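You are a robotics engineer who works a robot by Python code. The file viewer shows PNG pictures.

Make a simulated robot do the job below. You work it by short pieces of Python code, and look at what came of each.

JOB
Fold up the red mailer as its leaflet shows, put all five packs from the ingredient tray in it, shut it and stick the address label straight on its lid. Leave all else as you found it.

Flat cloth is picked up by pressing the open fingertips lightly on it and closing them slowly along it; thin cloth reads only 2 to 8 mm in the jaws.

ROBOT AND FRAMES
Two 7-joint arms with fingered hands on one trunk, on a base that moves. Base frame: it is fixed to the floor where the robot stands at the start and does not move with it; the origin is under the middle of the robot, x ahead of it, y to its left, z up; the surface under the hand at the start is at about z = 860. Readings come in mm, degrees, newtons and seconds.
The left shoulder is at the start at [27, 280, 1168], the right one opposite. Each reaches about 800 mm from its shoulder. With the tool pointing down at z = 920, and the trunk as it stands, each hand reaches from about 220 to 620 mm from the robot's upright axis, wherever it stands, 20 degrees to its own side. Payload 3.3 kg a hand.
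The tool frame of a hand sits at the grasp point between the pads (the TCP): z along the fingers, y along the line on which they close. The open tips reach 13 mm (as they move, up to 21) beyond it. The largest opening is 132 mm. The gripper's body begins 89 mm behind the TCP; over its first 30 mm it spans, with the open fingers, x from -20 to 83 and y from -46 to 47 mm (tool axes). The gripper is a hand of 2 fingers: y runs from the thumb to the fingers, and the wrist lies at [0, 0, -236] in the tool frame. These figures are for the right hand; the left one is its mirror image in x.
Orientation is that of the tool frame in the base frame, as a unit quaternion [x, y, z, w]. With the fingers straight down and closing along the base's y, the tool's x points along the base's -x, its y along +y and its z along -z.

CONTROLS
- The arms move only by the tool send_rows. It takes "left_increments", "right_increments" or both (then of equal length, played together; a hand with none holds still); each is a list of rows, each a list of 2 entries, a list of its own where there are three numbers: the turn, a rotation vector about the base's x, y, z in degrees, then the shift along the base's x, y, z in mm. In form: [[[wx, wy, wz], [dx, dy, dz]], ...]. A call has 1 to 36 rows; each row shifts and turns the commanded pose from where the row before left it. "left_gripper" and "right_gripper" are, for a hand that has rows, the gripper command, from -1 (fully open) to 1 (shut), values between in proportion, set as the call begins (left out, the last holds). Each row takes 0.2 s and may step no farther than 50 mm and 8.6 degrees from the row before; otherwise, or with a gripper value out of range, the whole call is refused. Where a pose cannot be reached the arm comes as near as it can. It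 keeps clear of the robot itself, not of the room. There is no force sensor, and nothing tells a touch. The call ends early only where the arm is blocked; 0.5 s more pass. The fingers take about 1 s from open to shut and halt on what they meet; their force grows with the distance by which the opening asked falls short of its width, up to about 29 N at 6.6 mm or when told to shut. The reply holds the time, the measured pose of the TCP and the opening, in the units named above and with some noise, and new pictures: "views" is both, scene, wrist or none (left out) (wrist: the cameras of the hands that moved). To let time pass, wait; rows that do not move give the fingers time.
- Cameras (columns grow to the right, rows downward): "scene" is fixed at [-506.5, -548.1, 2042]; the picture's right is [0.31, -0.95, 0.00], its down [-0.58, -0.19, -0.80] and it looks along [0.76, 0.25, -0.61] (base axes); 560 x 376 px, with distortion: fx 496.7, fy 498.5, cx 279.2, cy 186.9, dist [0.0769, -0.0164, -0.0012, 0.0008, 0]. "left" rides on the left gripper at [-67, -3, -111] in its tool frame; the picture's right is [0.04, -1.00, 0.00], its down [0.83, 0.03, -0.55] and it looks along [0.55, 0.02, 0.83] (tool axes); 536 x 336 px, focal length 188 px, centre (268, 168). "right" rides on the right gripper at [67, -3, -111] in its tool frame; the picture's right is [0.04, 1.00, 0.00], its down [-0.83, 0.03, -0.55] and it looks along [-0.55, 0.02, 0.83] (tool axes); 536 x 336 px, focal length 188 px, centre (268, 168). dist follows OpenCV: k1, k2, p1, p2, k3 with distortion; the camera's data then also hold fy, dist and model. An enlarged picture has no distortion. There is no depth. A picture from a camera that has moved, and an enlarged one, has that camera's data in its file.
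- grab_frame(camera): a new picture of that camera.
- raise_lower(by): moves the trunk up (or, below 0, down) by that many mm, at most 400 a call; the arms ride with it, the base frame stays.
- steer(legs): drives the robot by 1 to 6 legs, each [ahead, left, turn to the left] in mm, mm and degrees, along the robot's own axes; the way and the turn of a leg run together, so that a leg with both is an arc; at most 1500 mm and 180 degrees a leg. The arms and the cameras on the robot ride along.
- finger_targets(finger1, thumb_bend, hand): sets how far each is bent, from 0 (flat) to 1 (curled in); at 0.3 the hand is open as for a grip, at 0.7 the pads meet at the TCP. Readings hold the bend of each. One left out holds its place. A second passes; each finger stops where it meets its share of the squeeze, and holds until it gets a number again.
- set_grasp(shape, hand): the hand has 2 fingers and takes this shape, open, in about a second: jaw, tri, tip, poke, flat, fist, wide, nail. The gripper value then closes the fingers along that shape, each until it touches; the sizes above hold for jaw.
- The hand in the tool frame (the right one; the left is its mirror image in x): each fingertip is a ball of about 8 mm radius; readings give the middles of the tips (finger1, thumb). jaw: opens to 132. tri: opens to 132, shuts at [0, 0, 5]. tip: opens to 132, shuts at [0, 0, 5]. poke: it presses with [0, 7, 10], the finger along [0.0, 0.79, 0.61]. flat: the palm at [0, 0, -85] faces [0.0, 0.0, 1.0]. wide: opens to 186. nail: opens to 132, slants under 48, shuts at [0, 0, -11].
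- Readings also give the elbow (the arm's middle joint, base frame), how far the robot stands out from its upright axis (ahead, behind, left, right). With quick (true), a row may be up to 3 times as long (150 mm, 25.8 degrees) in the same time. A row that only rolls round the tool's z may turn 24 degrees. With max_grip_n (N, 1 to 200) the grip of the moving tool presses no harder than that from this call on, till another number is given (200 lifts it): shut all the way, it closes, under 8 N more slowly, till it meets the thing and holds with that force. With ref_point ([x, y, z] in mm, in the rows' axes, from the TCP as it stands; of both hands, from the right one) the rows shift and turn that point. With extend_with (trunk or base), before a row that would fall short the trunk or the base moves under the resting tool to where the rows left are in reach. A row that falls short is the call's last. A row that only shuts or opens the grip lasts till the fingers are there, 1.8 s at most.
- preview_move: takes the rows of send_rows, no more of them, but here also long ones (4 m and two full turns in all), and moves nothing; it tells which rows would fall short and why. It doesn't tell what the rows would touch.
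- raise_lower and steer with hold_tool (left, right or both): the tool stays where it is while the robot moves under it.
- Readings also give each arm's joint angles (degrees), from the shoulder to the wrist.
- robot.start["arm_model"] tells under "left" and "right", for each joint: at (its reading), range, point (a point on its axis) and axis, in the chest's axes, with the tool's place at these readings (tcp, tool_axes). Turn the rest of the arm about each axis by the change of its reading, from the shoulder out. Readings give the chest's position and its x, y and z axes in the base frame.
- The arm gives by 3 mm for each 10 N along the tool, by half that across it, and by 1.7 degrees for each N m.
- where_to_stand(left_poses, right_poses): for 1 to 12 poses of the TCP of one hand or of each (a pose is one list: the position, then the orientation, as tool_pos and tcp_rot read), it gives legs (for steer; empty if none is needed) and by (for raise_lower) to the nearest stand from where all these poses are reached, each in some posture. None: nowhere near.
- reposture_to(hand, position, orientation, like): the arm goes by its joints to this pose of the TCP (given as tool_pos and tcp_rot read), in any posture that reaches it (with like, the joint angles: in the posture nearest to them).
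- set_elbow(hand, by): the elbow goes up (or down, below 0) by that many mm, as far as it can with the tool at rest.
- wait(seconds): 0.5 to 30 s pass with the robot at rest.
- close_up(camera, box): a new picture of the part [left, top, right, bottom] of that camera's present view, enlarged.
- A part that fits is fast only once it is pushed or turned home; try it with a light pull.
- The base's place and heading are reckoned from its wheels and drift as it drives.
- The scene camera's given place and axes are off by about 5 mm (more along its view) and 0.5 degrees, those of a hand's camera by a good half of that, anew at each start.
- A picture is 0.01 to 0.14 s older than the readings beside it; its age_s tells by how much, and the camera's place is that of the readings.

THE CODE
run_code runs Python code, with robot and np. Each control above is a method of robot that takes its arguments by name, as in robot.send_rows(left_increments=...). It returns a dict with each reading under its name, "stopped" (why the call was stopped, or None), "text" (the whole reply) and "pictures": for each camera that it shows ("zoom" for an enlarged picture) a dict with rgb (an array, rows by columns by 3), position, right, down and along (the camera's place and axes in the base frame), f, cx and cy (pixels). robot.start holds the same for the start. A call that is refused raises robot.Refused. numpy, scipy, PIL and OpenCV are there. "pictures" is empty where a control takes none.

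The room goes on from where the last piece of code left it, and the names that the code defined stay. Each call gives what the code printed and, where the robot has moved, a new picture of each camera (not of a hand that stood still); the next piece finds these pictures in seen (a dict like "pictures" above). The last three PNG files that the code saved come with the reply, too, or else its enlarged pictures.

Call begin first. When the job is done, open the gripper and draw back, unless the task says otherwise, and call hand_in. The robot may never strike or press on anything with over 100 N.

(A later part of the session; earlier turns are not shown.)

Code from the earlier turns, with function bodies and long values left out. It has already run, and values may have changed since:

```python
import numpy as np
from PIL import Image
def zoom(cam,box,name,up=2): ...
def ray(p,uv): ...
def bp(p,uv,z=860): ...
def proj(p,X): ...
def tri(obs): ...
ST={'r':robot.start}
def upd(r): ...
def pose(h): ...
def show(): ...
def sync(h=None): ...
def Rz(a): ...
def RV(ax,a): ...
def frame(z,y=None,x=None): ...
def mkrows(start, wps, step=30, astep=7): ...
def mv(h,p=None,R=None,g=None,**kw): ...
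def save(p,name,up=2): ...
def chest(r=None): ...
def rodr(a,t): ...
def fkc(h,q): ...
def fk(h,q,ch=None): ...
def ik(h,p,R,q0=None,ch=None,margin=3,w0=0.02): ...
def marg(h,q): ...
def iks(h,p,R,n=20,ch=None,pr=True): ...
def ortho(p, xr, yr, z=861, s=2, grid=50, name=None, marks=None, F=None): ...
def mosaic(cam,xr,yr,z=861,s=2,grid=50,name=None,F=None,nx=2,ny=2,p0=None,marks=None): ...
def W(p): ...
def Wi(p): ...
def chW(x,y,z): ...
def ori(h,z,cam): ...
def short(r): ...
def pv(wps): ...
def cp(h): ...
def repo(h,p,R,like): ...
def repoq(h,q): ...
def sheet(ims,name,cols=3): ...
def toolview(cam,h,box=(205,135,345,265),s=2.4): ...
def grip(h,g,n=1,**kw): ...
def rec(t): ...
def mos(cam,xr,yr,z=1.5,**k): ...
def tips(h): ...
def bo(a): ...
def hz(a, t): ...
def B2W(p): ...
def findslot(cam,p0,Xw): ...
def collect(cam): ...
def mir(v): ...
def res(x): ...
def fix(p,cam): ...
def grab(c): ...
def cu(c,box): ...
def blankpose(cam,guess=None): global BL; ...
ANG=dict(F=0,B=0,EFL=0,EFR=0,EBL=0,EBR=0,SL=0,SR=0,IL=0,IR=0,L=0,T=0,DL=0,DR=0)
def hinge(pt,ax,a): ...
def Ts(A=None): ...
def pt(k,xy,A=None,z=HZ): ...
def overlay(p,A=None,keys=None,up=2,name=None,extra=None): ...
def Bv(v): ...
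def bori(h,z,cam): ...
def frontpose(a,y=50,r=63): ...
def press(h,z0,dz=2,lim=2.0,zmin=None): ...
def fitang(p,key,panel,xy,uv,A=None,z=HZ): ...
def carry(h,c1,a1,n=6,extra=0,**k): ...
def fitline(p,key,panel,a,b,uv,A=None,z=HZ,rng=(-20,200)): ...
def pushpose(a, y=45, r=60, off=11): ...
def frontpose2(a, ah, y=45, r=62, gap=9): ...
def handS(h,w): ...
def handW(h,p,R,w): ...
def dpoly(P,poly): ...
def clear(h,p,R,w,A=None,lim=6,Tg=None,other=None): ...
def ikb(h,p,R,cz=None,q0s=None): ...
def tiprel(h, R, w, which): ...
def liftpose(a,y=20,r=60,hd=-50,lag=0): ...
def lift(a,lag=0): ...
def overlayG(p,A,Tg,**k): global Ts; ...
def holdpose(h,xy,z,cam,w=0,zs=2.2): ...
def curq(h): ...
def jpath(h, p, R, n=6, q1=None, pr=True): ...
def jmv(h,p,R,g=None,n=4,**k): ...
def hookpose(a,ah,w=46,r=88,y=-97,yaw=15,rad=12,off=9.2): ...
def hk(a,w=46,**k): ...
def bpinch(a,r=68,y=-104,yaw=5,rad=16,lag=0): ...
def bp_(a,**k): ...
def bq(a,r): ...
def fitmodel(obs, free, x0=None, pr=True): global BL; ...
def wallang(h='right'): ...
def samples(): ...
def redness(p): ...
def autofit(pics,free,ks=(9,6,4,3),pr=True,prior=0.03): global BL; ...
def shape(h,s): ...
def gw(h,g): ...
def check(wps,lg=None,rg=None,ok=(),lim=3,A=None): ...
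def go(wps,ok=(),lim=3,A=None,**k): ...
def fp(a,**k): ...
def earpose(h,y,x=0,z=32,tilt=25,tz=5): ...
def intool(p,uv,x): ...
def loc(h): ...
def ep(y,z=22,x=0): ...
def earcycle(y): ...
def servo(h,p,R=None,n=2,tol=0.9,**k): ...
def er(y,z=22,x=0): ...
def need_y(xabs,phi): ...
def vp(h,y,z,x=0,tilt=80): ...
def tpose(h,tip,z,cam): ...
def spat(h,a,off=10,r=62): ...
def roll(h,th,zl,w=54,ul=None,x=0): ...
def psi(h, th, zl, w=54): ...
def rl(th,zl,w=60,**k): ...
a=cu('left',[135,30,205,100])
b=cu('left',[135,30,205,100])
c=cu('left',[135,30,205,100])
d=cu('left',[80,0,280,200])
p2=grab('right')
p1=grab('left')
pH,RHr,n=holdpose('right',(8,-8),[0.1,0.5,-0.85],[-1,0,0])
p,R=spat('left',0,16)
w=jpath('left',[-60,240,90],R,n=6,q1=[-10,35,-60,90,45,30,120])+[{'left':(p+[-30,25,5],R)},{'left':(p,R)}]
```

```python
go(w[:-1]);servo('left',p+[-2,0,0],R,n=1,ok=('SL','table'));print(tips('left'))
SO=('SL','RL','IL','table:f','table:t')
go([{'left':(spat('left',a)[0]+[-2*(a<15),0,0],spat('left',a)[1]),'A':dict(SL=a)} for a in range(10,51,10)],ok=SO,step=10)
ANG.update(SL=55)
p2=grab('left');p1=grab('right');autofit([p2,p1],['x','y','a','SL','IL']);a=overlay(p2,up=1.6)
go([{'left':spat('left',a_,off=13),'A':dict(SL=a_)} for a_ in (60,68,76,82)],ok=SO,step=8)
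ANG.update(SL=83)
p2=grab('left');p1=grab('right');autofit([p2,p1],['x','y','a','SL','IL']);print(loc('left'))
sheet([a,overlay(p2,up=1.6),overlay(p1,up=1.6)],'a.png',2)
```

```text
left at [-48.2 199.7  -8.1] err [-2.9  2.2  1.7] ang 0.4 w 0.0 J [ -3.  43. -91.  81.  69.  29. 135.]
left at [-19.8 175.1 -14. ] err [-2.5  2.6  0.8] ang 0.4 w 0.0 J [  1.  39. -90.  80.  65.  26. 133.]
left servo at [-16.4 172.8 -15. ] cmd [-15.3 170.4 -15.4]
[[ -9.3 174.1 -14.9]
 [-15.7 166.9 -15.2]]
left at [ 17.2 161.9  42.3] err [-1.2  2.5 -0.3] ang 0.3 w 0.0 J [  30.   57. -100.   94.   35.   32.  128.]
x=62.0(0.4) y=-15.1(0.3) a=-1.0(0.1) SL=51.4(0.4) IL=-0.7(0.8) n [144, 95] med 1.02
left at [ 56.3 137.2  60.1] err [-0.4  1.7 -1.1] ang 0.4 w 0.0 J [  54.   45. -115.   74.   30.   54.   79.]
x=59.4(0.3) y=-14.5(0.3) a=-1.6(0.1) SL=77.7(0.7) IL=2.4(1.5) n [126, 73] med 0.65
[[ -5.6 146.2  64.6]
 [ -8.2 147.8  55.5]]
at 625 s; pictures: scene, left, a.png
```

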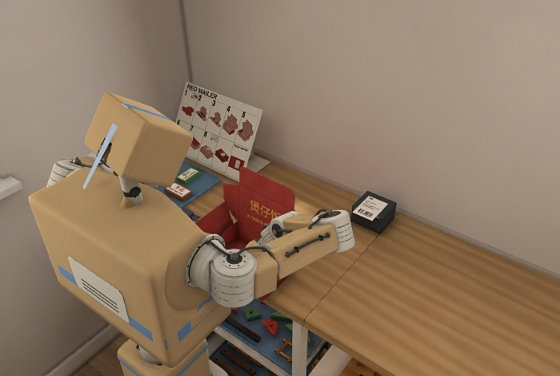

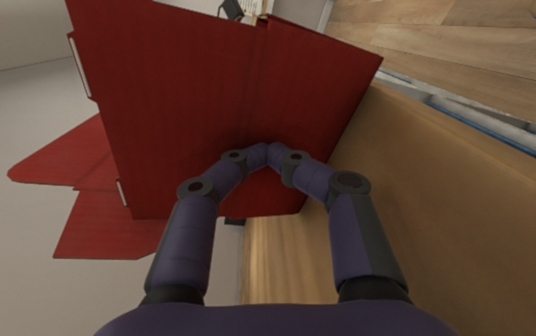

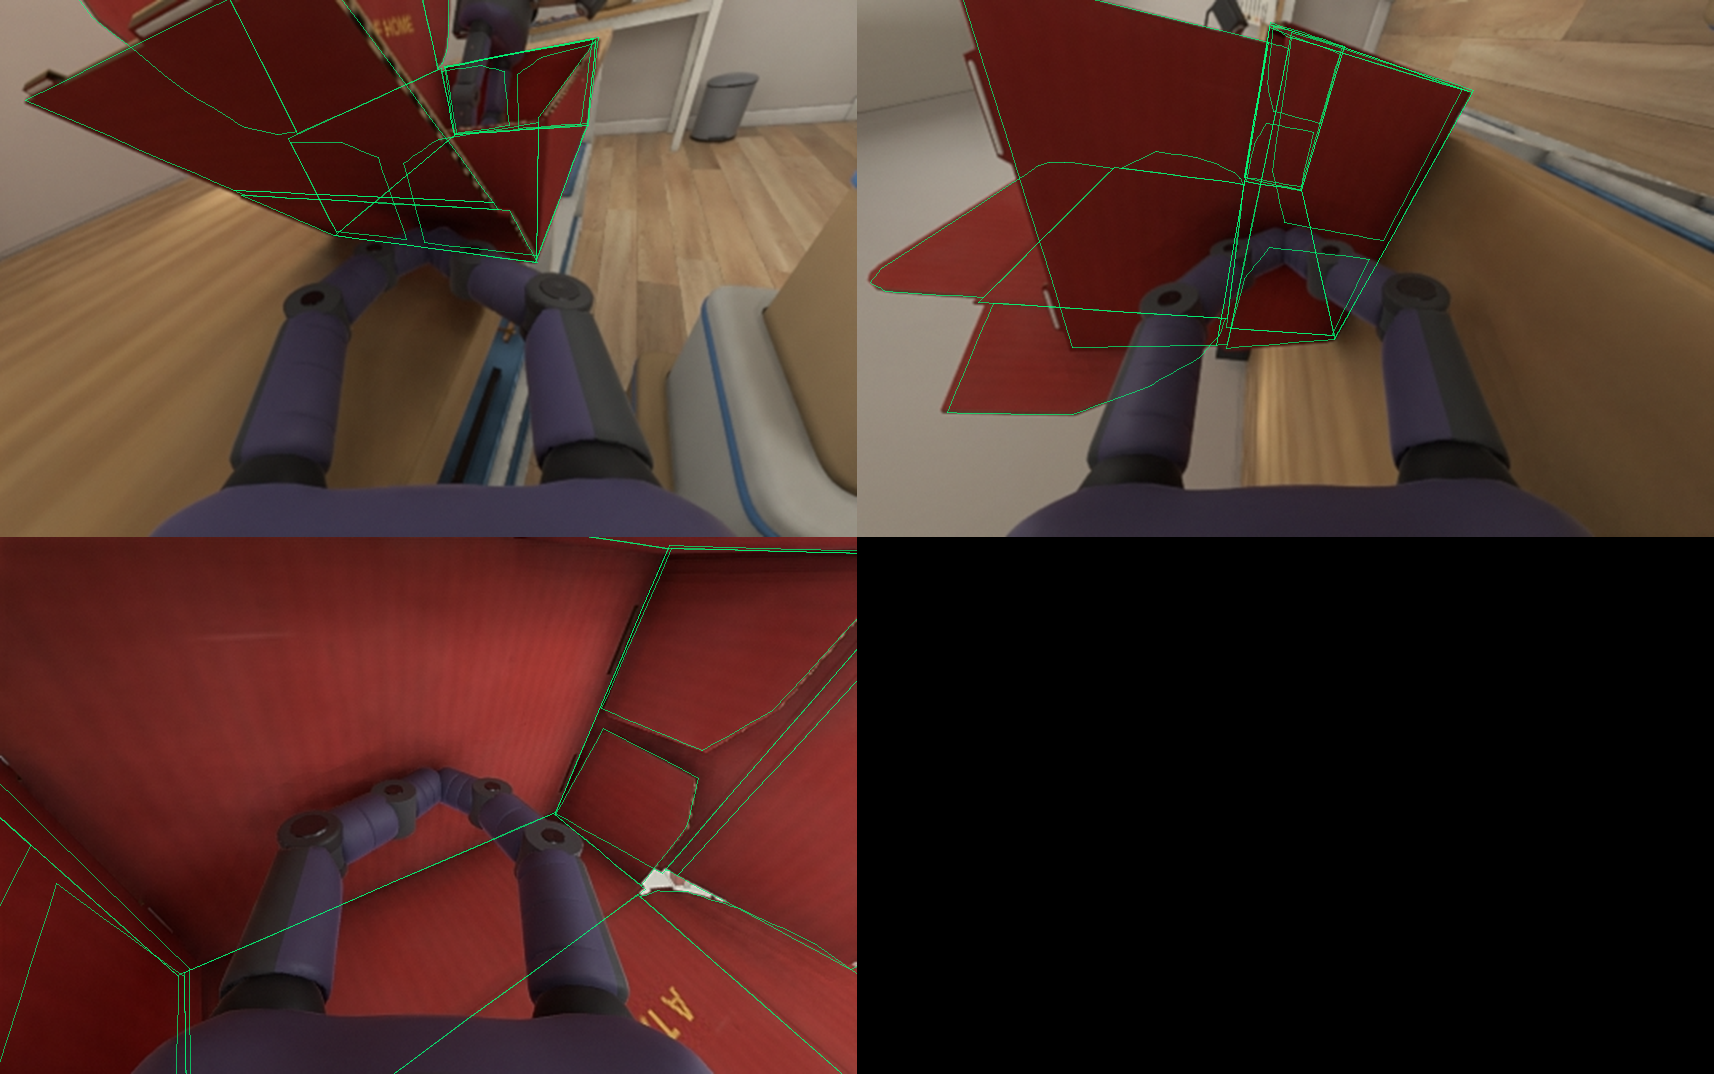

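```python
BL=[np.array([59.8,-15.5,0]),-1.0];ANG.update(SL=90,IL=0)
o=np.array([0,-2.,0])
def ll(th,zl,w=60,**k): p,R=roll('left',th,zl,w,**k);return p+o,R
go([{'left':(spat('left',87,off=13,r=66)[0]+o,spat('left',87)[1])}],ok='all',step=6)
grip('left',1-2*60/132,n=3);print(ST['r']['left_width'],loc('left'))
go([{'left':ll(3,58,ul=-14)},{'left':ll(3,58)}],ok='all',step=8);print(loc('left'))
pv([{'left':ll(th,zl)} for th,zl in((20,58),(40,60),(60,57),(79,45),(90,20))])
go([{'left':ll(th,zl)} for th,zl in((10,58),(17,59),(24,60),(31,60),(38,60),(45,60),(52,59))],ok='all',step=8);print(loc('left'),ST['r']['left_width'])
ANG['IL']=psi('left',52,59,60)[0]
p2=grab('left');p1=grab('right');autofit([p2,p1],['x','y','a','SL','IL'])
sheet([overlay(p1,up=1.6,keys=['IL','RL','SL','floor']),overlay(p2,up=1.6,keys=['IL','RL','SL','floor'])],'a.png',1)
```

```text
left at [ 58.9 130.3  65.9] err [-0.5  2.4 -1. ] ang 0.5 w 0.0 J [  56.   43. -117.   72.   32.   56.   71.]
64.2 [[  0.5 137.7 107. ]
 [ -8.9 143.2  27.8]]
left at [ 60.1 122.6  95.3] err [-2.1  1.2 -0.9] ang 0.3 w 59.8 J [  60.   44. -118.   75.   32.   56.   68.]
[[ -2.1 131.1 132.4]
 [ -2.8 135.   56.9]]
PV: every row is in reach
left at [60.6 90.2 88. ] err [-1.1  0.6  1.7] ang 0.2 w 59.1 J [  97.   36. -124.  108.  -24.   10.   70.]
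[[ -0.9  73.4 106.9]
 [ -1.2 133.7  59.7]] 59.1
x=61.1(0.1) y=-16.3(0.5) a=-0.8(0.1) SL=87.8(0.7) IL=78.3(0.7) n [129, 69] med 0.77
at 631 s; pictures: scene, left, a.png
```

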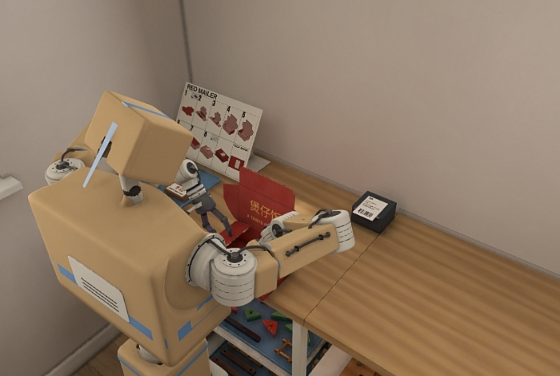

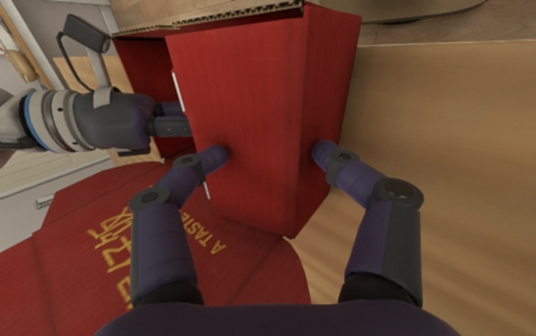

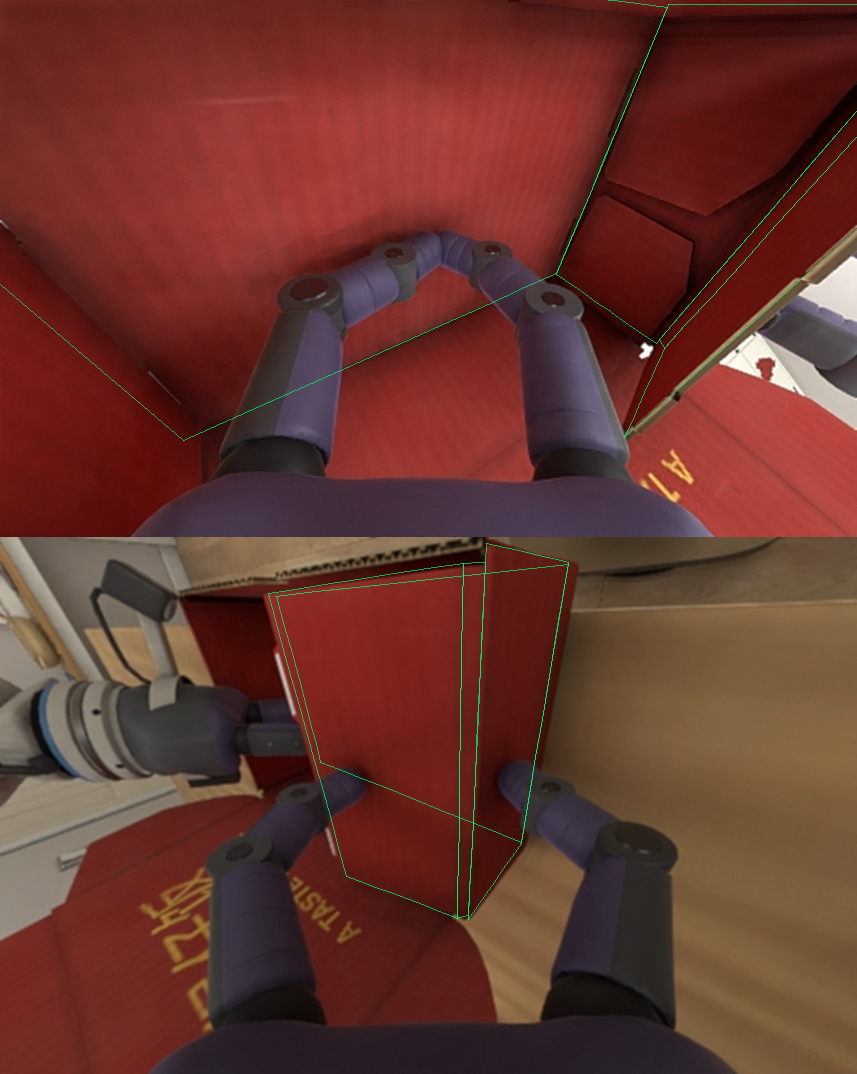

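```python
go([{'left':ll(th,zl)} for th,zl in((58,58),(64,56),(70,53),(75,49),(79,45))],ok='all',step=6);print(loc('left'),ST['r']['left_width'])
a=Image.fromarray(grab('left')['rgb'])
go([{'left':ll(83,40,w=56)}],ok='all',step=6)
go([{'left':ll(87,36,w=44)},{'left':ll(89,33,w=36)}],ok='all',step=4,lg=1-2*36/132,max_grip_n=12);print(loc('left'),ST['r']['left_width'])
b=Image.fromarray(grab('left')['rgb'])
go([{'left':ll(90,24,w=34)},{'left':ll(90,16,w=33)}],ok='all',step=4);print(loc('left'),ST['r']['left_width'])
sheet([a,b,grab('left'),grab('right')],'a.png',2)
```

```text
left at [62.4 80.1 58.1] err [-0.1  1.4  0.9] ang 0.7 w 60.4 J [ 102.   10. -124.  100.  -45.    7.   88.]
[[ -0.7  57.9  59.6]
 [ -0.3 134.1  45.5]] 60.4
left at [61.5 79.9 50.3] err [-1.   0.   0.9] ang 0.5 w 59.3 J [ 102.    6. -124.   97.  -48.    7.   90.]
left at [61.1 90.9 39.5] err [-1.6  1.9  1. ] ang 0.2 w 34.9 J [ 102.    0. -127.   94.  -51.    9.   92.]
[[ -1.6  87.6  37.1]
 [ -2.1 132.4  36.7]] 34.9
left at [63.  91.  19.6] err [ 0.4  0.7 -1.4] ang 0.3 w 35.5 J [ 100.   -1. -129.   91.  -51.    8.   91.]
[[ -0.1  83.2  15.2]
 [ -0.1 134.2  14.1]] 35.5
at 637 s; pictures: scene, left, a.png
```

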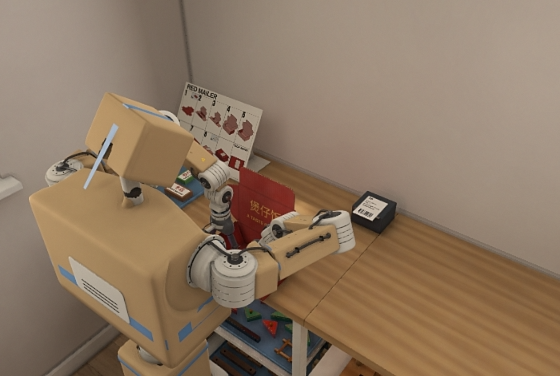

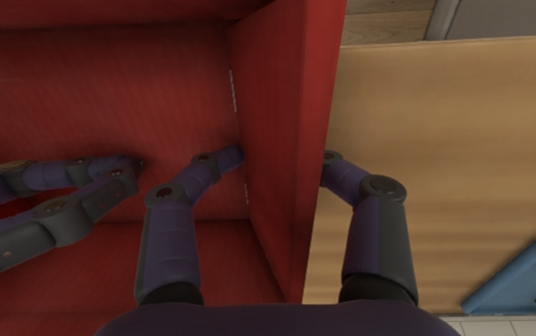

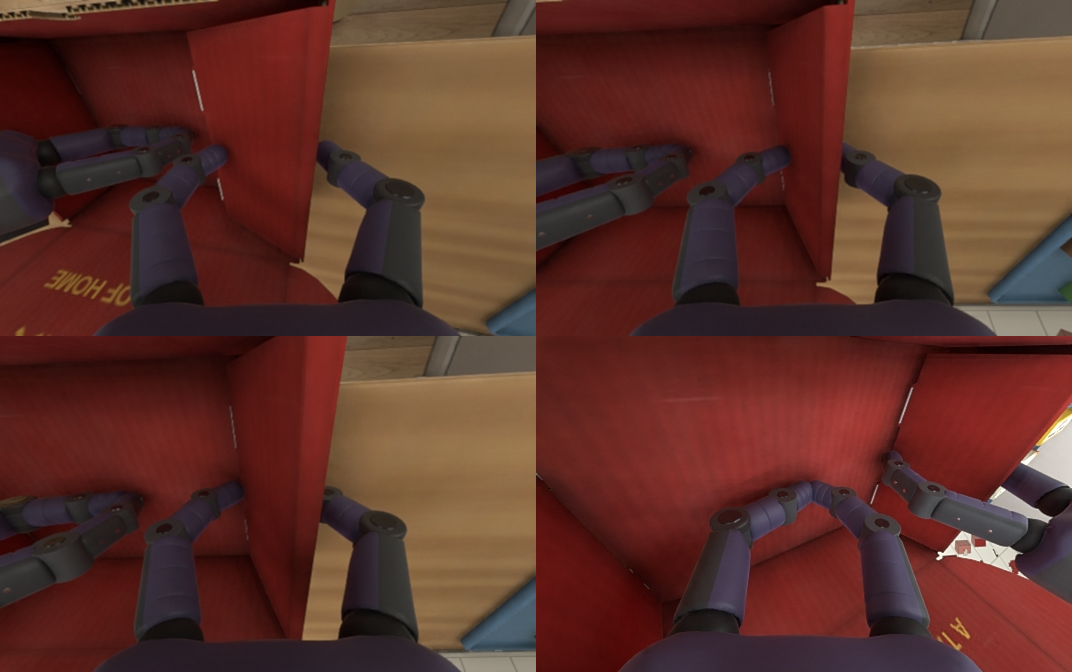

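```python
go([{'left':ll(90,19,w=22)},{'left':ll(90,21,w=13)}],ok='all',step=3,lg=1,max_grip_n=200);grip('left',1,n=4);print(loc('left'),ST['r']['left_width'])
p=grab('right');u=proj(p,W(B2W([[-42,118,2],[42,118,2]])));print(u)
a=cu('right',[u[0,0]-35,u[0,1]-35,u[0,0]+35,u[0,1]+35]);b=cu('right',[u[1,0]-25,u[1,1]-25,u[1,0]+25,u[1,1]+25])
sheet([a,b,grab('left'),p],'a.png',2)
```

```text
left at [ 63.3 100.9  24.2] err [ 0.4  0.5 -1.8] ang 0.2 w 13.9 J [ 100.    1. -129.   93.  -51.    8.   91.]
[[  0.4 108.2  22. ]
 [  1.6 128.3  22.6]] 13.9
[[387.   65.5]
 [353.9 147.8]]
at 640 s; pictures: scene, left, a.png
```

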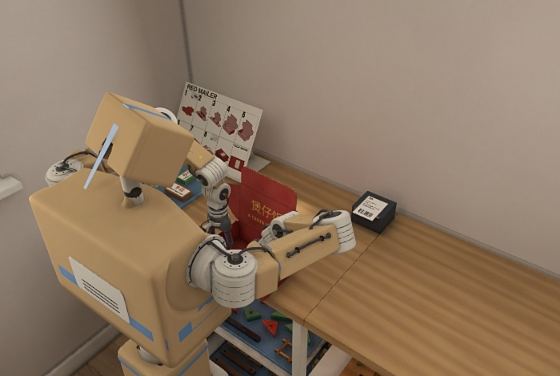

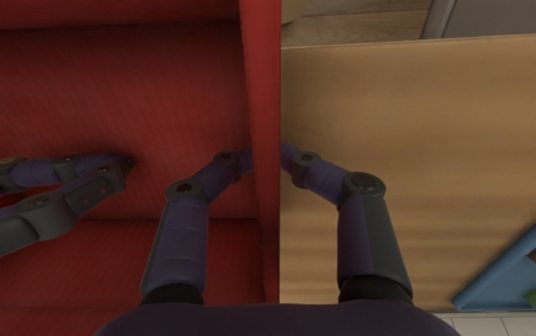

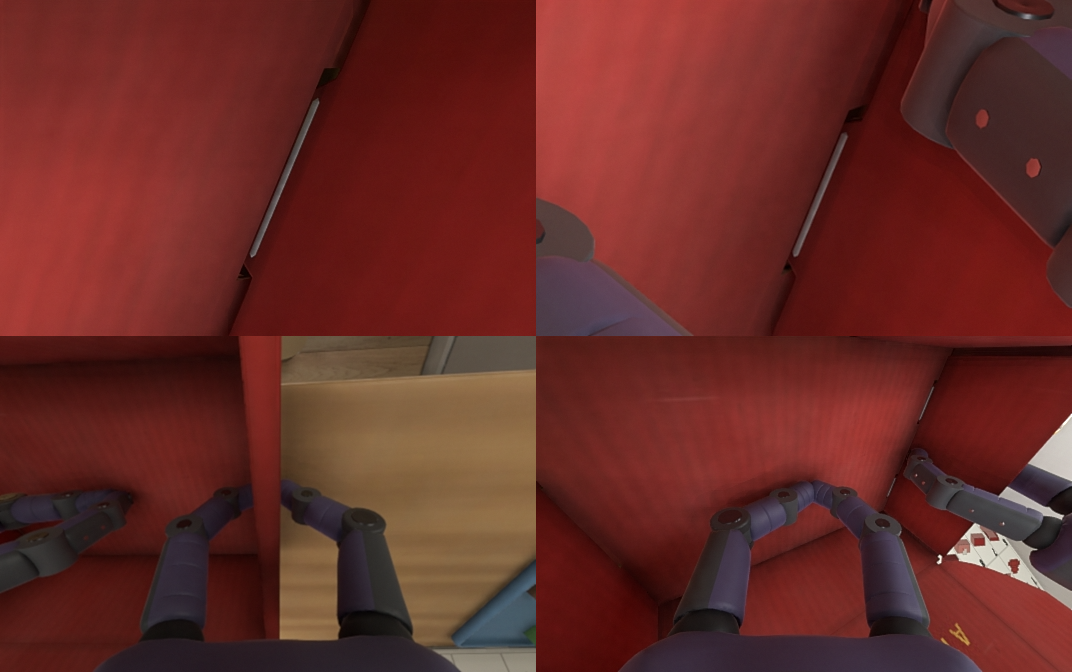

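```python
mv('left',cp('left')+[0,0,-7],ok='all',step=3);mv('left',cp('left')+[0,0,4],ok='all',step=3)
grip('left',0.4,n=3);ANG.update(SL=90,IL=180)
a=cu('right',[u[0,0]-35,u[0,1]-35,u[0,0]+35,u[0,1]+35]);b=cu('right',[u[1,0]-25,u[1,1]-25,u[1,0]+25,u[1,1]+25]);sheet([a,b],'b.png',2)
WALLS=('SR','IR','RR','EFR','EBR','SL','IL','RL','EFL','EBL')
go([{'left':(cp('left')+[0,0,85],None)},{'left':(cp('left')+[0,120,130],None)}],ok=WALLS)
go([{'left':([160,480,230],ori('left',[0.15,0.1,-1],[-1,0,0]))}],lg=-1)
mos('left',(40,480),(330,780),z=22,name='a.png',s=2.2,nx=2,ny=2)
```

```text
left at [ 62.5 102.   20.7] err [-0.3  1.6  1.7] ang 0.2 w 14.0 J [ 100.    1. -129.   93.  -51.    7.   91.]
left at [ 62.1 102.1  21.9] err [-0.8  1.8 -1.1] ang 0.2 w 14.0 J [ 100.    1. -128.   93.  -51.    8.   91.]
left at [ 61.3 220.5 151.2] err [-1.5  0.1 -1.8] ang 0.5 w 38.1 J [ 121.   26. -125.  113.  -61.   17.   82.]
left at [159.  481.  231.6] err [-1.   1.   1.6] ang 0.2 w 130.9 J [ 130.   44. -139.   76.  -72.   22.   26.]
at 650 s; pictures: scene, left, b.png, a.png
```

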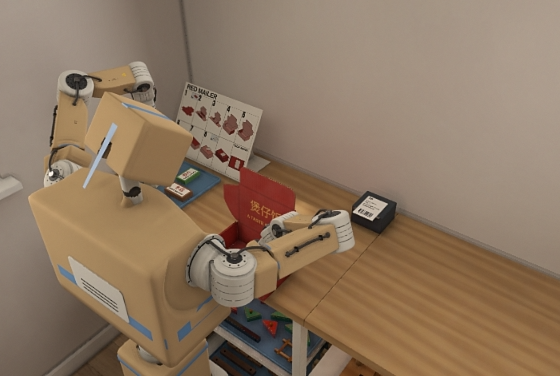

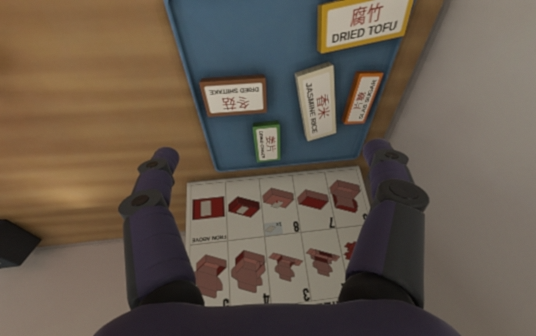

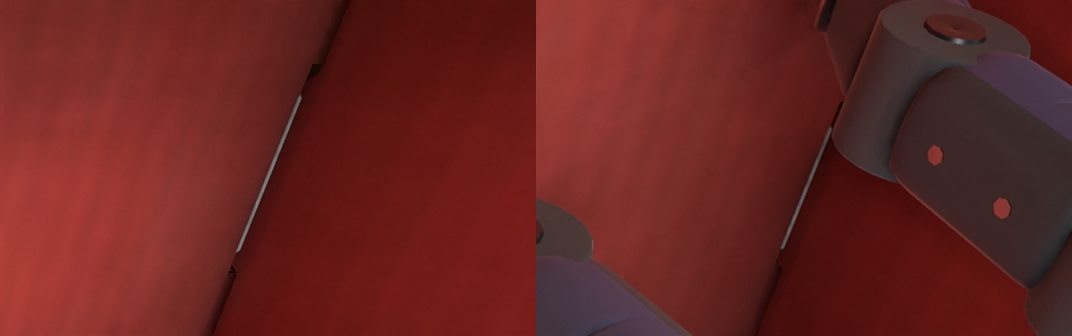

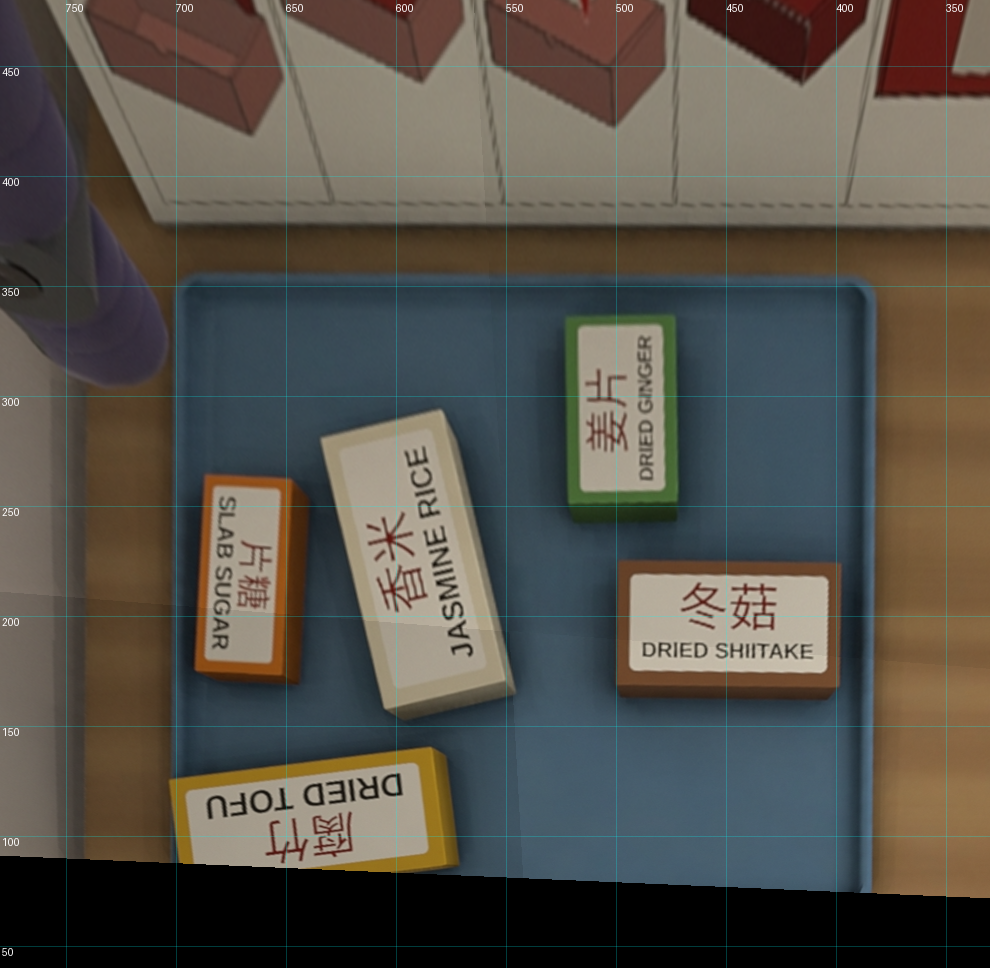

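```python
PA=grab('left');save(cu('left',[175,165,375,250])['rgb'][::-1,::-1],'c.png')
go([{'left':([110,520,230],ori('left',[0.0,0.05,-1],[-1,0,0]))}]);PB=grab('left')
go([{'left':([100,400,200],ori('left',[0.0,0.0,-1],[-0.3,-1,0]))}]) if 0 else None
mos('left',(40,380),(360,800),z=25,name='a.png',s=2.4,nx=2,ny=2,grid=20)
go([{'left':([170,400,200],ori('left',[0.2,0.25,-1],[-1,-0.5,0]))}]);PC=grab('left')
mos('left',(40,380),(360,800),z=25,name='b.png',s=2.4,nx=2,ny=2,grid=20)
print(Wi(PB['position']),Wi(PC['position']))
```

```text
left at [112.  519.9 229.5] err [ 2.  -0.1 -0.5] ang 0.4 w 130.9 J [ 131.   44. -145.   67.  -79.   32.   12.]
left at [171.9 398.2 200.1] err [ 1.9 -1.8  0.1] ang 0.5 w 130.9 J [ 122.   36. -129.   89.  -75.    8.   73.]
[ 46.2 519.6 340.5] [ 91.8 350.6 287.9]
at 653 s; pictures: scene, left, c.png, a.png, b.png
```

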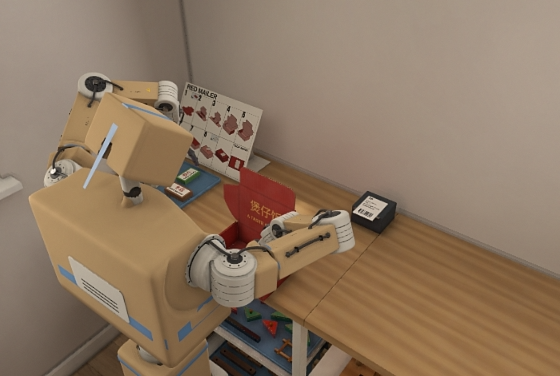

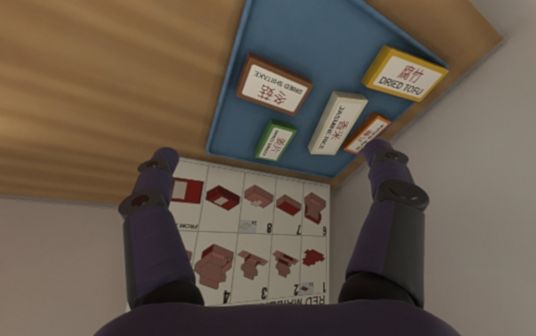

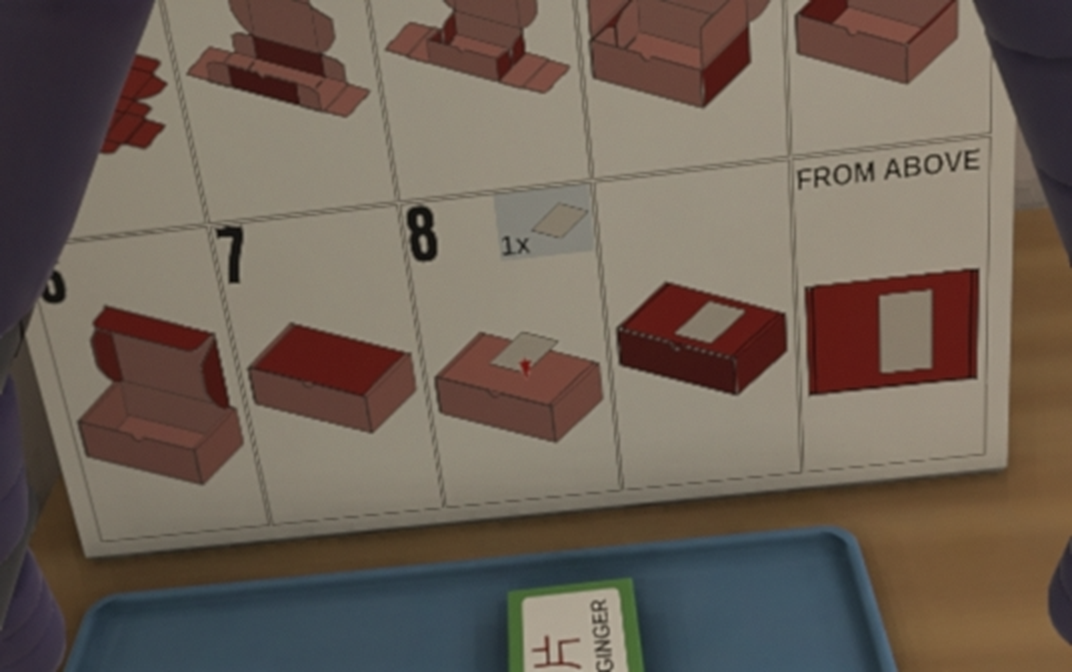

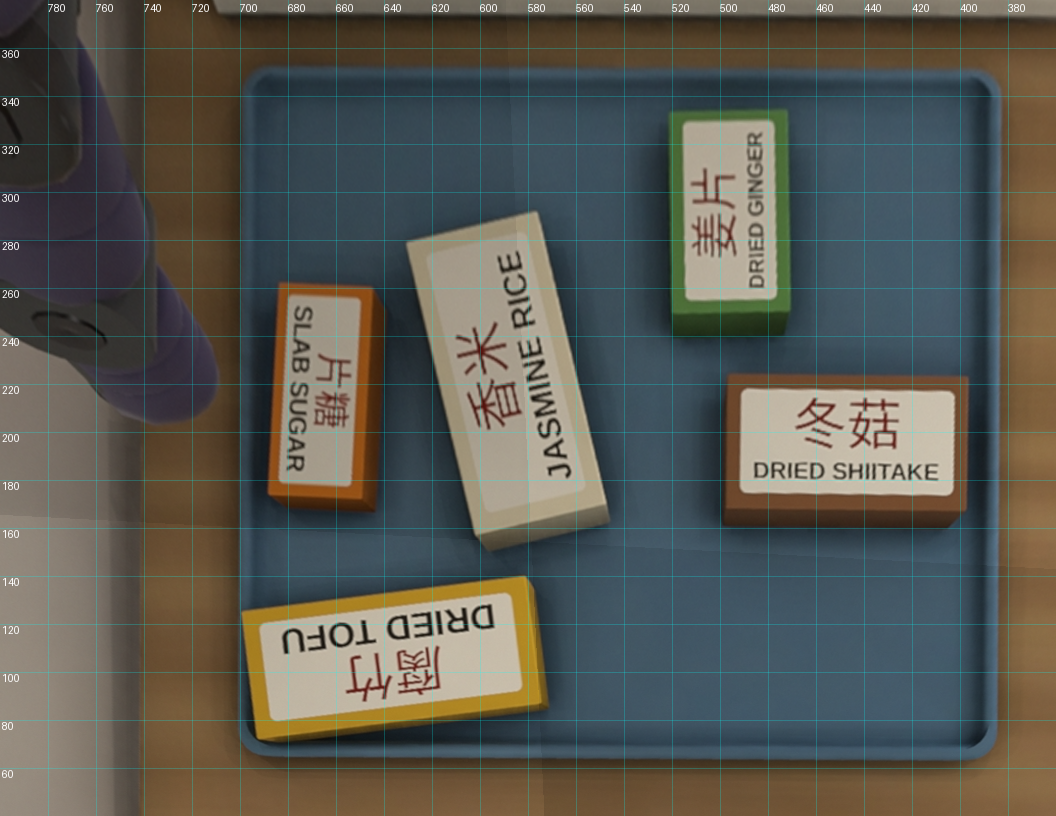

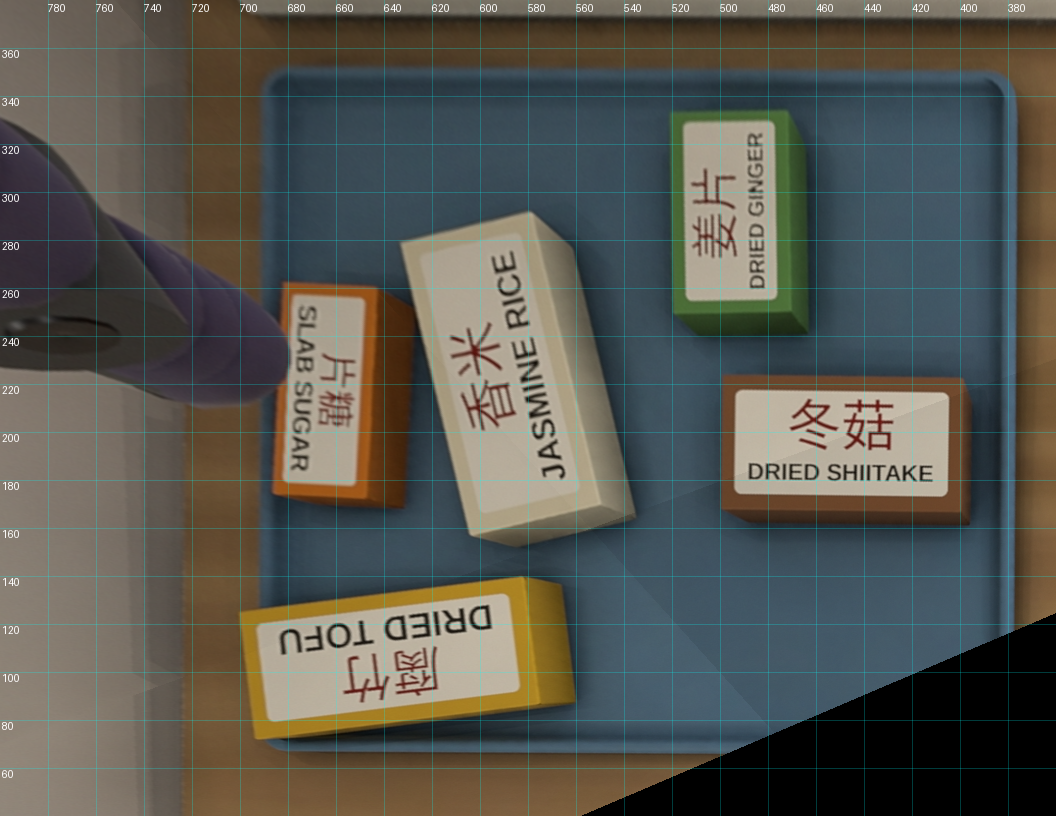

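```python
go([{'right':(cp('right')+[0,-5,30],None)}],ok=('floor','table','F:cam'))
go([{'right':(cp('right')+[0,-30,90],None)},{'right':(cp('right')+[-10,-170,130],None)}])
def wallgrip(h,z=55,x=0,th=90): 
    s=1 if h=='left' else -1;d=hz(-90*s,th);return B2W(np.array([x,s*121,z])-5*d),bori(h,d,[-1,0,0])
p,R=wallgrip('left')
go([{'left':([60,300,170],R)}],lg=0.4)
go([{'left':(p+[0,0,70],R)}]);autofit([grab('left'),grab('right')],['x','y','a','F','B','L'])
p,R=wallgrip('left');go([{'left':(p,R)}]);grip('left',1,n=3,max_grip_n=20);print(ST['r']['left_width'])
go(carry('left',(100,130),0,n=6),step=12,ok='all');grip('left',0.4,n=2)
BL=[np.array([100,130,0.]),0]
go([{'left':(cp('left')+[0,0,60],None)},{'left':(cp('left')+[-20,30,110],None)}],ok=WALLS)
p1=grab('left');p2=grab('right');autofit([p1,p2],['x','y','a','F','B','L'],ks=(14,9,6,4,3))
sheet([overlay(p1,up=1.6),overlay(p2,up=1.6)],'a.png',1)
```

```text
right at [ 67.5 -26.9  41.3] err [0.3 5.5 1.8] ang 0.3 w 0.0 J [  88.   20. -117.  103.  -32.   -9.   79.]
right at [  57.2 -199.   169.4] err [ 0.1  3.4 -0.1] ang 0.4 w 0.0 J [ 110.   56. -116.  122.  -45.   10.   71.]
left at [ 59.3 299.6 167.6] err [-0.7 -0.4 -2.4] ang 0.5 w 36.7 J [ 120.   42. -121.  113.  -72.   16.   68.]
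left at [ 62.5 106.1 127.1] err [-0.4  1.4 -2.9] ang 0.4 w 37.8 J [ 108.    8. -113.  100.  -66.   14.   90.]
x=61.6(0.3) y=-14.6(0.3) a=-1.3(0.1) F=98.6(1.7) B=87.3(0.4) L=-2.9(0.5) n [52, 242] med 0.89
left at [ 64.9 109.1  56.7] err [ 0.6  2.8 -3.3] ang 0.6 w 37.8 J [ 100.    6. -119.   95.  -61.    7.   87.]
7.6
left at [ 99.  252.4  60. ] err [-1.   1.4  0. ] ang 0.5 w 7.6 J [ 103.   27. -127.   96.  -58.    8.   67.]
left at [ 80.4 283.  169.5] err [ 0.4  2.  -0.5] ang 0.5 w 40.2 J [ 119.   37. -122.  108.  -70.   18.   68.]
x=94.5(0.5) y=128.6(0.4) a=-1.0(0.1) F=94.1(1.3) B=86.0(0.5) L=-0.3(0.7) n [101, 248] med 0.75
at 672 s; pictures: scene, right, left, a.png
```

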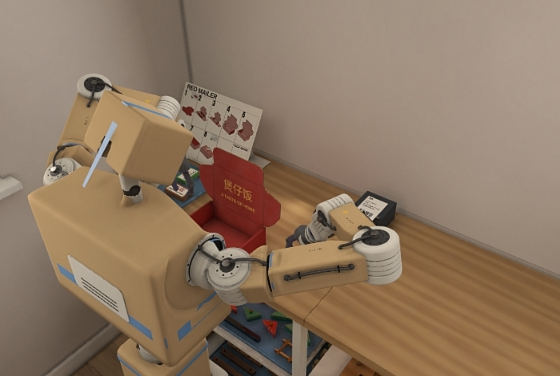

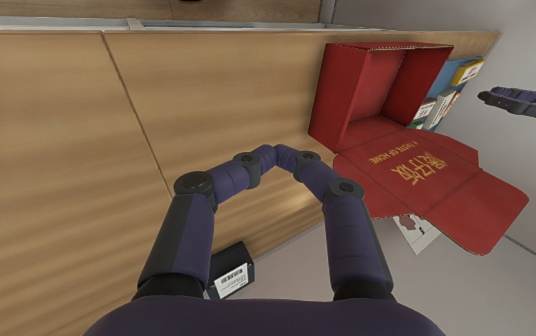

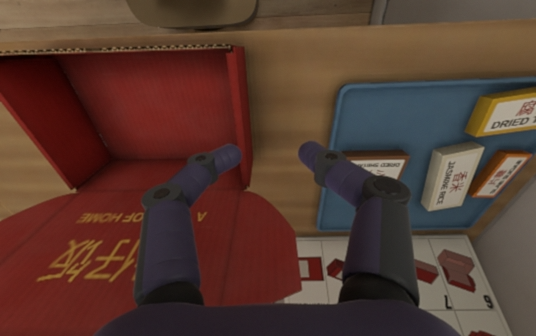

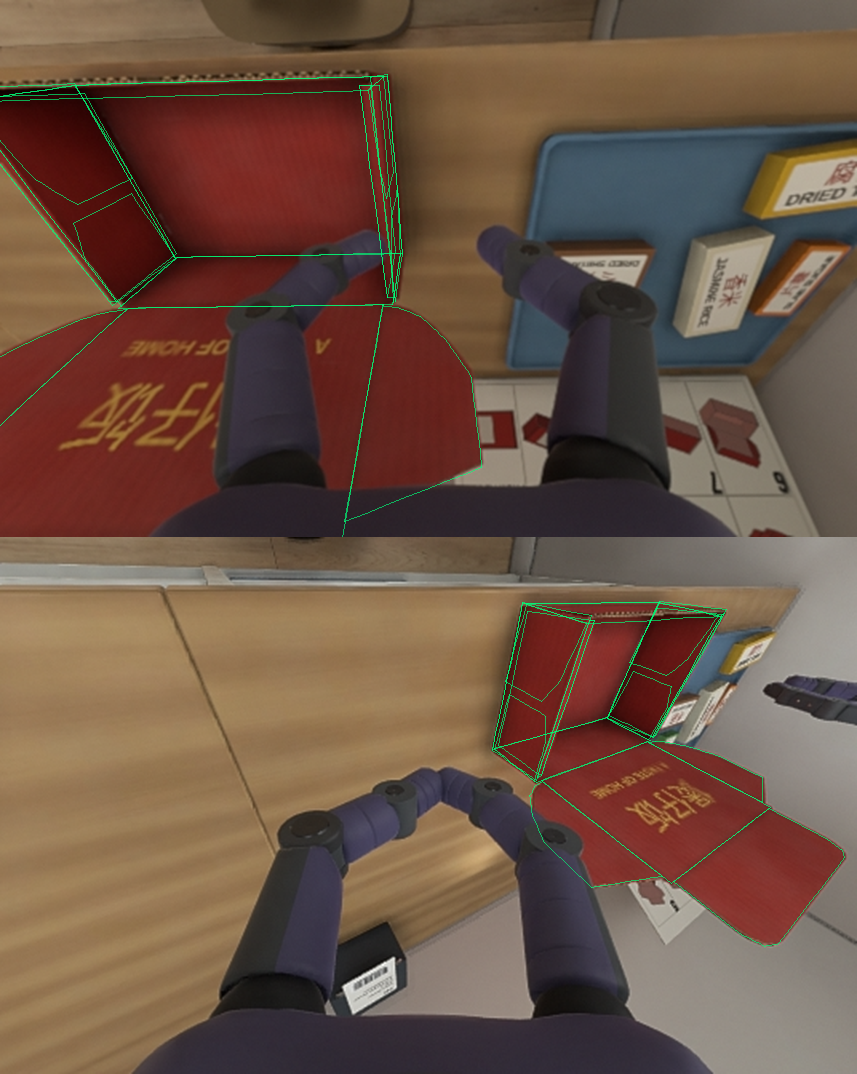

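```python
ANG['F']=90
r=upd(robot.steer(legs=[[0,110,0]]));sync();print(Wi(chest()[0]),r['robot x, y, heading'])
PK={'rice':dict(c=[222.4,588.6],hd=13.2,L=124,Wd=55.5,top=28.7),'tofu':dict(c=[105.7,636.4],hd=97,L=119,Wd=54,top=26.5),'shii':dict(c=[194,448],hd=89.4,L=99.5,Wd=55.5,top=28),'ginger':dict(c=[292.8,496],hd=0.7,L=84,Wd=49,top=24.3),'sugar':dict(c=[218.3,667.6],hd=-2.6,L=88,Wd=39,top=22.7)}
def pgrip(c,hd,z,tilt,camside=-1):
    # pinch across the width; hand leans along the pack's length (fingers point along +hd by tilt)
    a=hz(hd,0);d=hz(hd,90-tilt);return np.array([c[0],c[1],z])-5*d,ori('left',d,camside*a)
for n,tilt,cs in(('rice',30,-1),('tofu',25,-1),('shii',5,-1),('shii',5,1),('ginger',38,-1),('sugar',35,-1)):
    k=PK[n];p,R=pgrip(k['c'],k['hd'],k['top']-10,tilt,cs);print(n,ikb('left',p,R),clear('left',p,R,k['Wd']+20,lim=15))
for y,z,tilt in((68,20,30),(-68,20,25),(0,16,35),(68,42,5),(-68,40,38)):
    p,R=pgrip(B2W([0,y,0]),BL[1],z,tilt);print(y,ikb('left',p,R),clear('left',p,R,64,lim=8))
```

```text
[-299.1  101.1  422.8] [240.0, 133.4, -19.6]
rice ('m36', [27, 14, 27, 76, -30, -75, -76]) {'table:ftip': 10.7, 'table:ttip': 10.7}
tofu ('m14', [91, 38, -129, 66, -69, -4, 128]) {'table:f3': 14.5, 'table:ftip': 8.5, 'table:ttip': 8.5}
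shii ('m11', [42, 6, -5, 62, 15, -103, -15]) {'table:ftip': 10.0, 'table:ttip': 10.0}
shii ('m12', [46, 6, -14, 54, 47, -103, 139]) {'table:ftip': 10.0, 'table:ttip': 10.0}
ginger ('m48', [59, 44, -73, 65, -35, -24, 2]) {'table:f3': 11.4, 'table:ftip': 6.3, 'table:t3': 12.5, 'table:ttip': 6.3}
sugar ('m46', [70, 61, -101, 58, -25, 7, 1]) {'table:f3': 9.8, 'table:ftip': 4.7, 'table:t3': 11.1, 'table:ttip': 4.7}
68 ('m21', [21, 11, -53, 109, -3, -94, -34]) {'EFL:t1': -10.8, 'EFL:t2': -10.1, 'EFL:t3': -3.9, 'EFL:ttip': 5.9, 'SL:t1': -8.7, 'SL:t2': -9.5, 'SL:t3': -1.9, 'SL:ttip': 6.8, 'RL:t1': -8.6, 'RL:t2': 6.2, 'IL:t1': -9.0, 'IL:t2': -8.7, 'IL:t3': -8.4, 'IL:ttip': 0.3}
-68 ('m9', [33, -13, -70, 79, 36, -94, -56]) {'EFR:f1': -7.8, 'EFR:f2': -10.0, 'EFR:f3': -7.1, 'EFR:ftip': 6.6, 'EBR:f2': 7.3, 'EBR:f3': 3.6, 'EBR:ftip': 7.0, 'SR:f1': -7.0, 'SR:f2': -10.0, 'SR:f3': -5.9, 'SR:ftip': 6.8, 'RR:f1': -7.8, 'RR:f2': 5.7, 'IR:f1': -8.9, 'IR:f2': -6.2, 'IR:f3': -7.0, 'IR:ftip': 0.3}
0 ('m23', [33, 7, -73, 99, 2, -92, -19]) {'floor:ftip': 5.6, 'floor:ttip': 5.6}
68 ('m15', [92, 4, -111, 84, -68, -1, 80]) {'EFL:t2': -2.0, 'EFL:t3': -2.6, 'EFL:ttip': 5.9, 'EBL:t2': 3.7, 'EBL:t3': 4.8, 'SL:t2': -8.1, 'SL:t3': -1.9, 'SL:ttip': 6.8, 'RL:t2': -6.3, 'IL:t2': -8.7, 'IL:t3': -8.4, 'IL:ttip': 0.3}
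-68 ('m15', [38, -7, -70, 87, -33, -94, 12]) {'EFR:f1': 1.2, 'EFR:f2': -9.9, 'EFR:f3': -7.1, 'EFR:ftip': 6.6, 'EBR:f3': 5.7, 'EBR:ftip': 7.6, 'SR:f1': -4.3, 'SR:f2': -10.0, 'SR:f3': -5.9, 'SR:ftip': 6.8, 'RR:f1': -5.7, 'RR:f2': -8.1, 'IR:f1': -5.2, 'IR:f2': -6.2, 'IR:f3': -7.0, 'IR:ftip': 0.3}
at 673 s; pictures: scene, right, left
```

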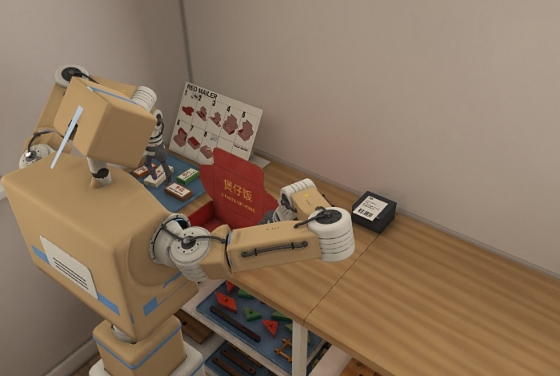

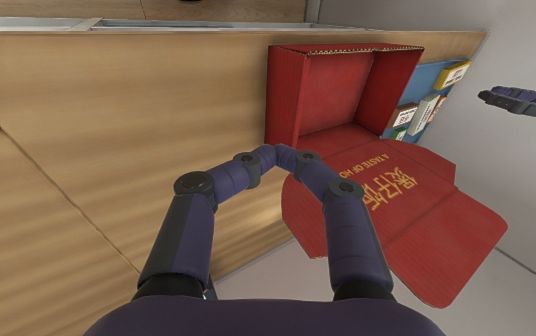

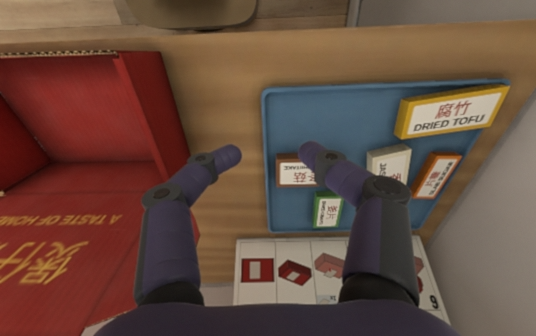

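```python
go([{'left':([130,520,200],ori('left',[0.1,0.05,-1],[-1,0,0]))}],lg=-1)
def corners(k): return np.array([[k['c'][0],k['c'][1],k['top']]+Rz(k['hd']).apply([a*k['L']/2,b*k['Wd']/2,0]) for a,b in((1,1),(1,-1),(-1,-1),(-1,1))])
mk=np.vstack([corners(k) for k in PK.values()])
mos('left',(40,380),(360,760),z=26,name='a.png',s=2.6,nx=2,ny=2,grid=20,marks=mk)
autofit([grab('right')],['x','y','a'])
```

```text
left at [127.4 519.4 198.9] err [-2.6 -0.6 -1.1] ang 0.4 w 132.2 J [ 126.   46. -131.   92.  -73.   18.   41.]
Traceback (most recent call last):
  File "code116", line 4, in <module>
    mos('left',(40,380),(360,760),z=26,name='a.png',s=2.6,nx=2,ny=2,grid=20,marks=mk)
    ~~~^^^^^^^^^^^^^^^^^^^^^^^^^^^^^^^^^^^^^^^^^^^^^^^^^^^^^^^^^^^^^^^^^^^^^^^^^^^^^^
  File "code19", line 3, in mos
    def mos(cam,xr,yr,z=1.5,**k): return mosaic(cam,xr,yr,z=860+z,F=FW,**k)
                                         ~~~~~~^^^^^^^^^^^^^^^^^^^^^^^^^^^^
  File "code10", line 24, in mosaic
    for m in marks or []:
             ^^^^^^^^^^^
ValueError: The truth value of an array with more than one element is ambiguous. Use a.any() or a.all()
at 675 s; pictures: scene, left, 867_zoom.png, 868_zoom.png, 869_zoom.png
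```

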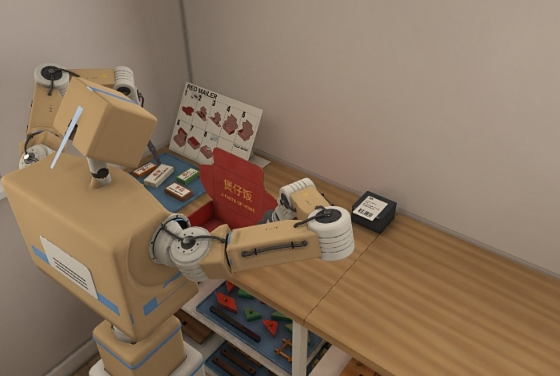

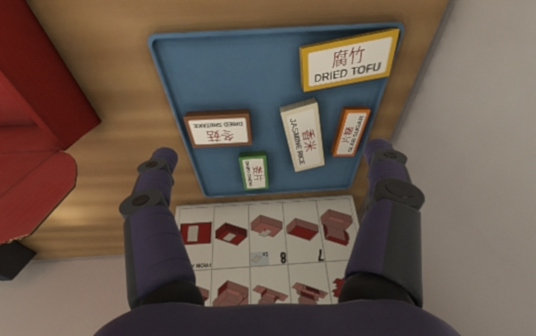

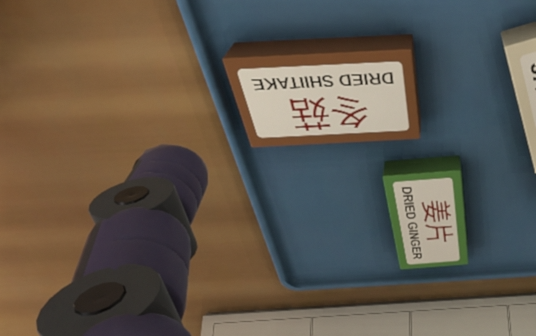

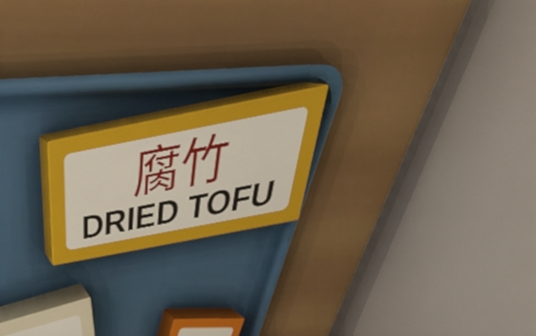

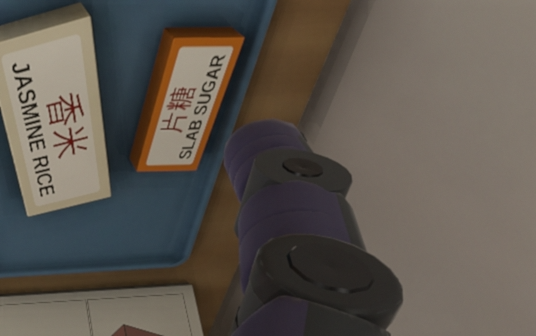

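```python
mos('left',(40,380),(360,760),z=26,name='a.png',s=2.6,nx=2,ny=2,grid=20,marks=list(mk))
autofit([grab('right')],['x','y','a'])
```

```text
x=97.0(0.4) y=130.6(0.4) a=-1.4(0.1) n [239] med 0.55
at 675 s; pictures: a.png
```

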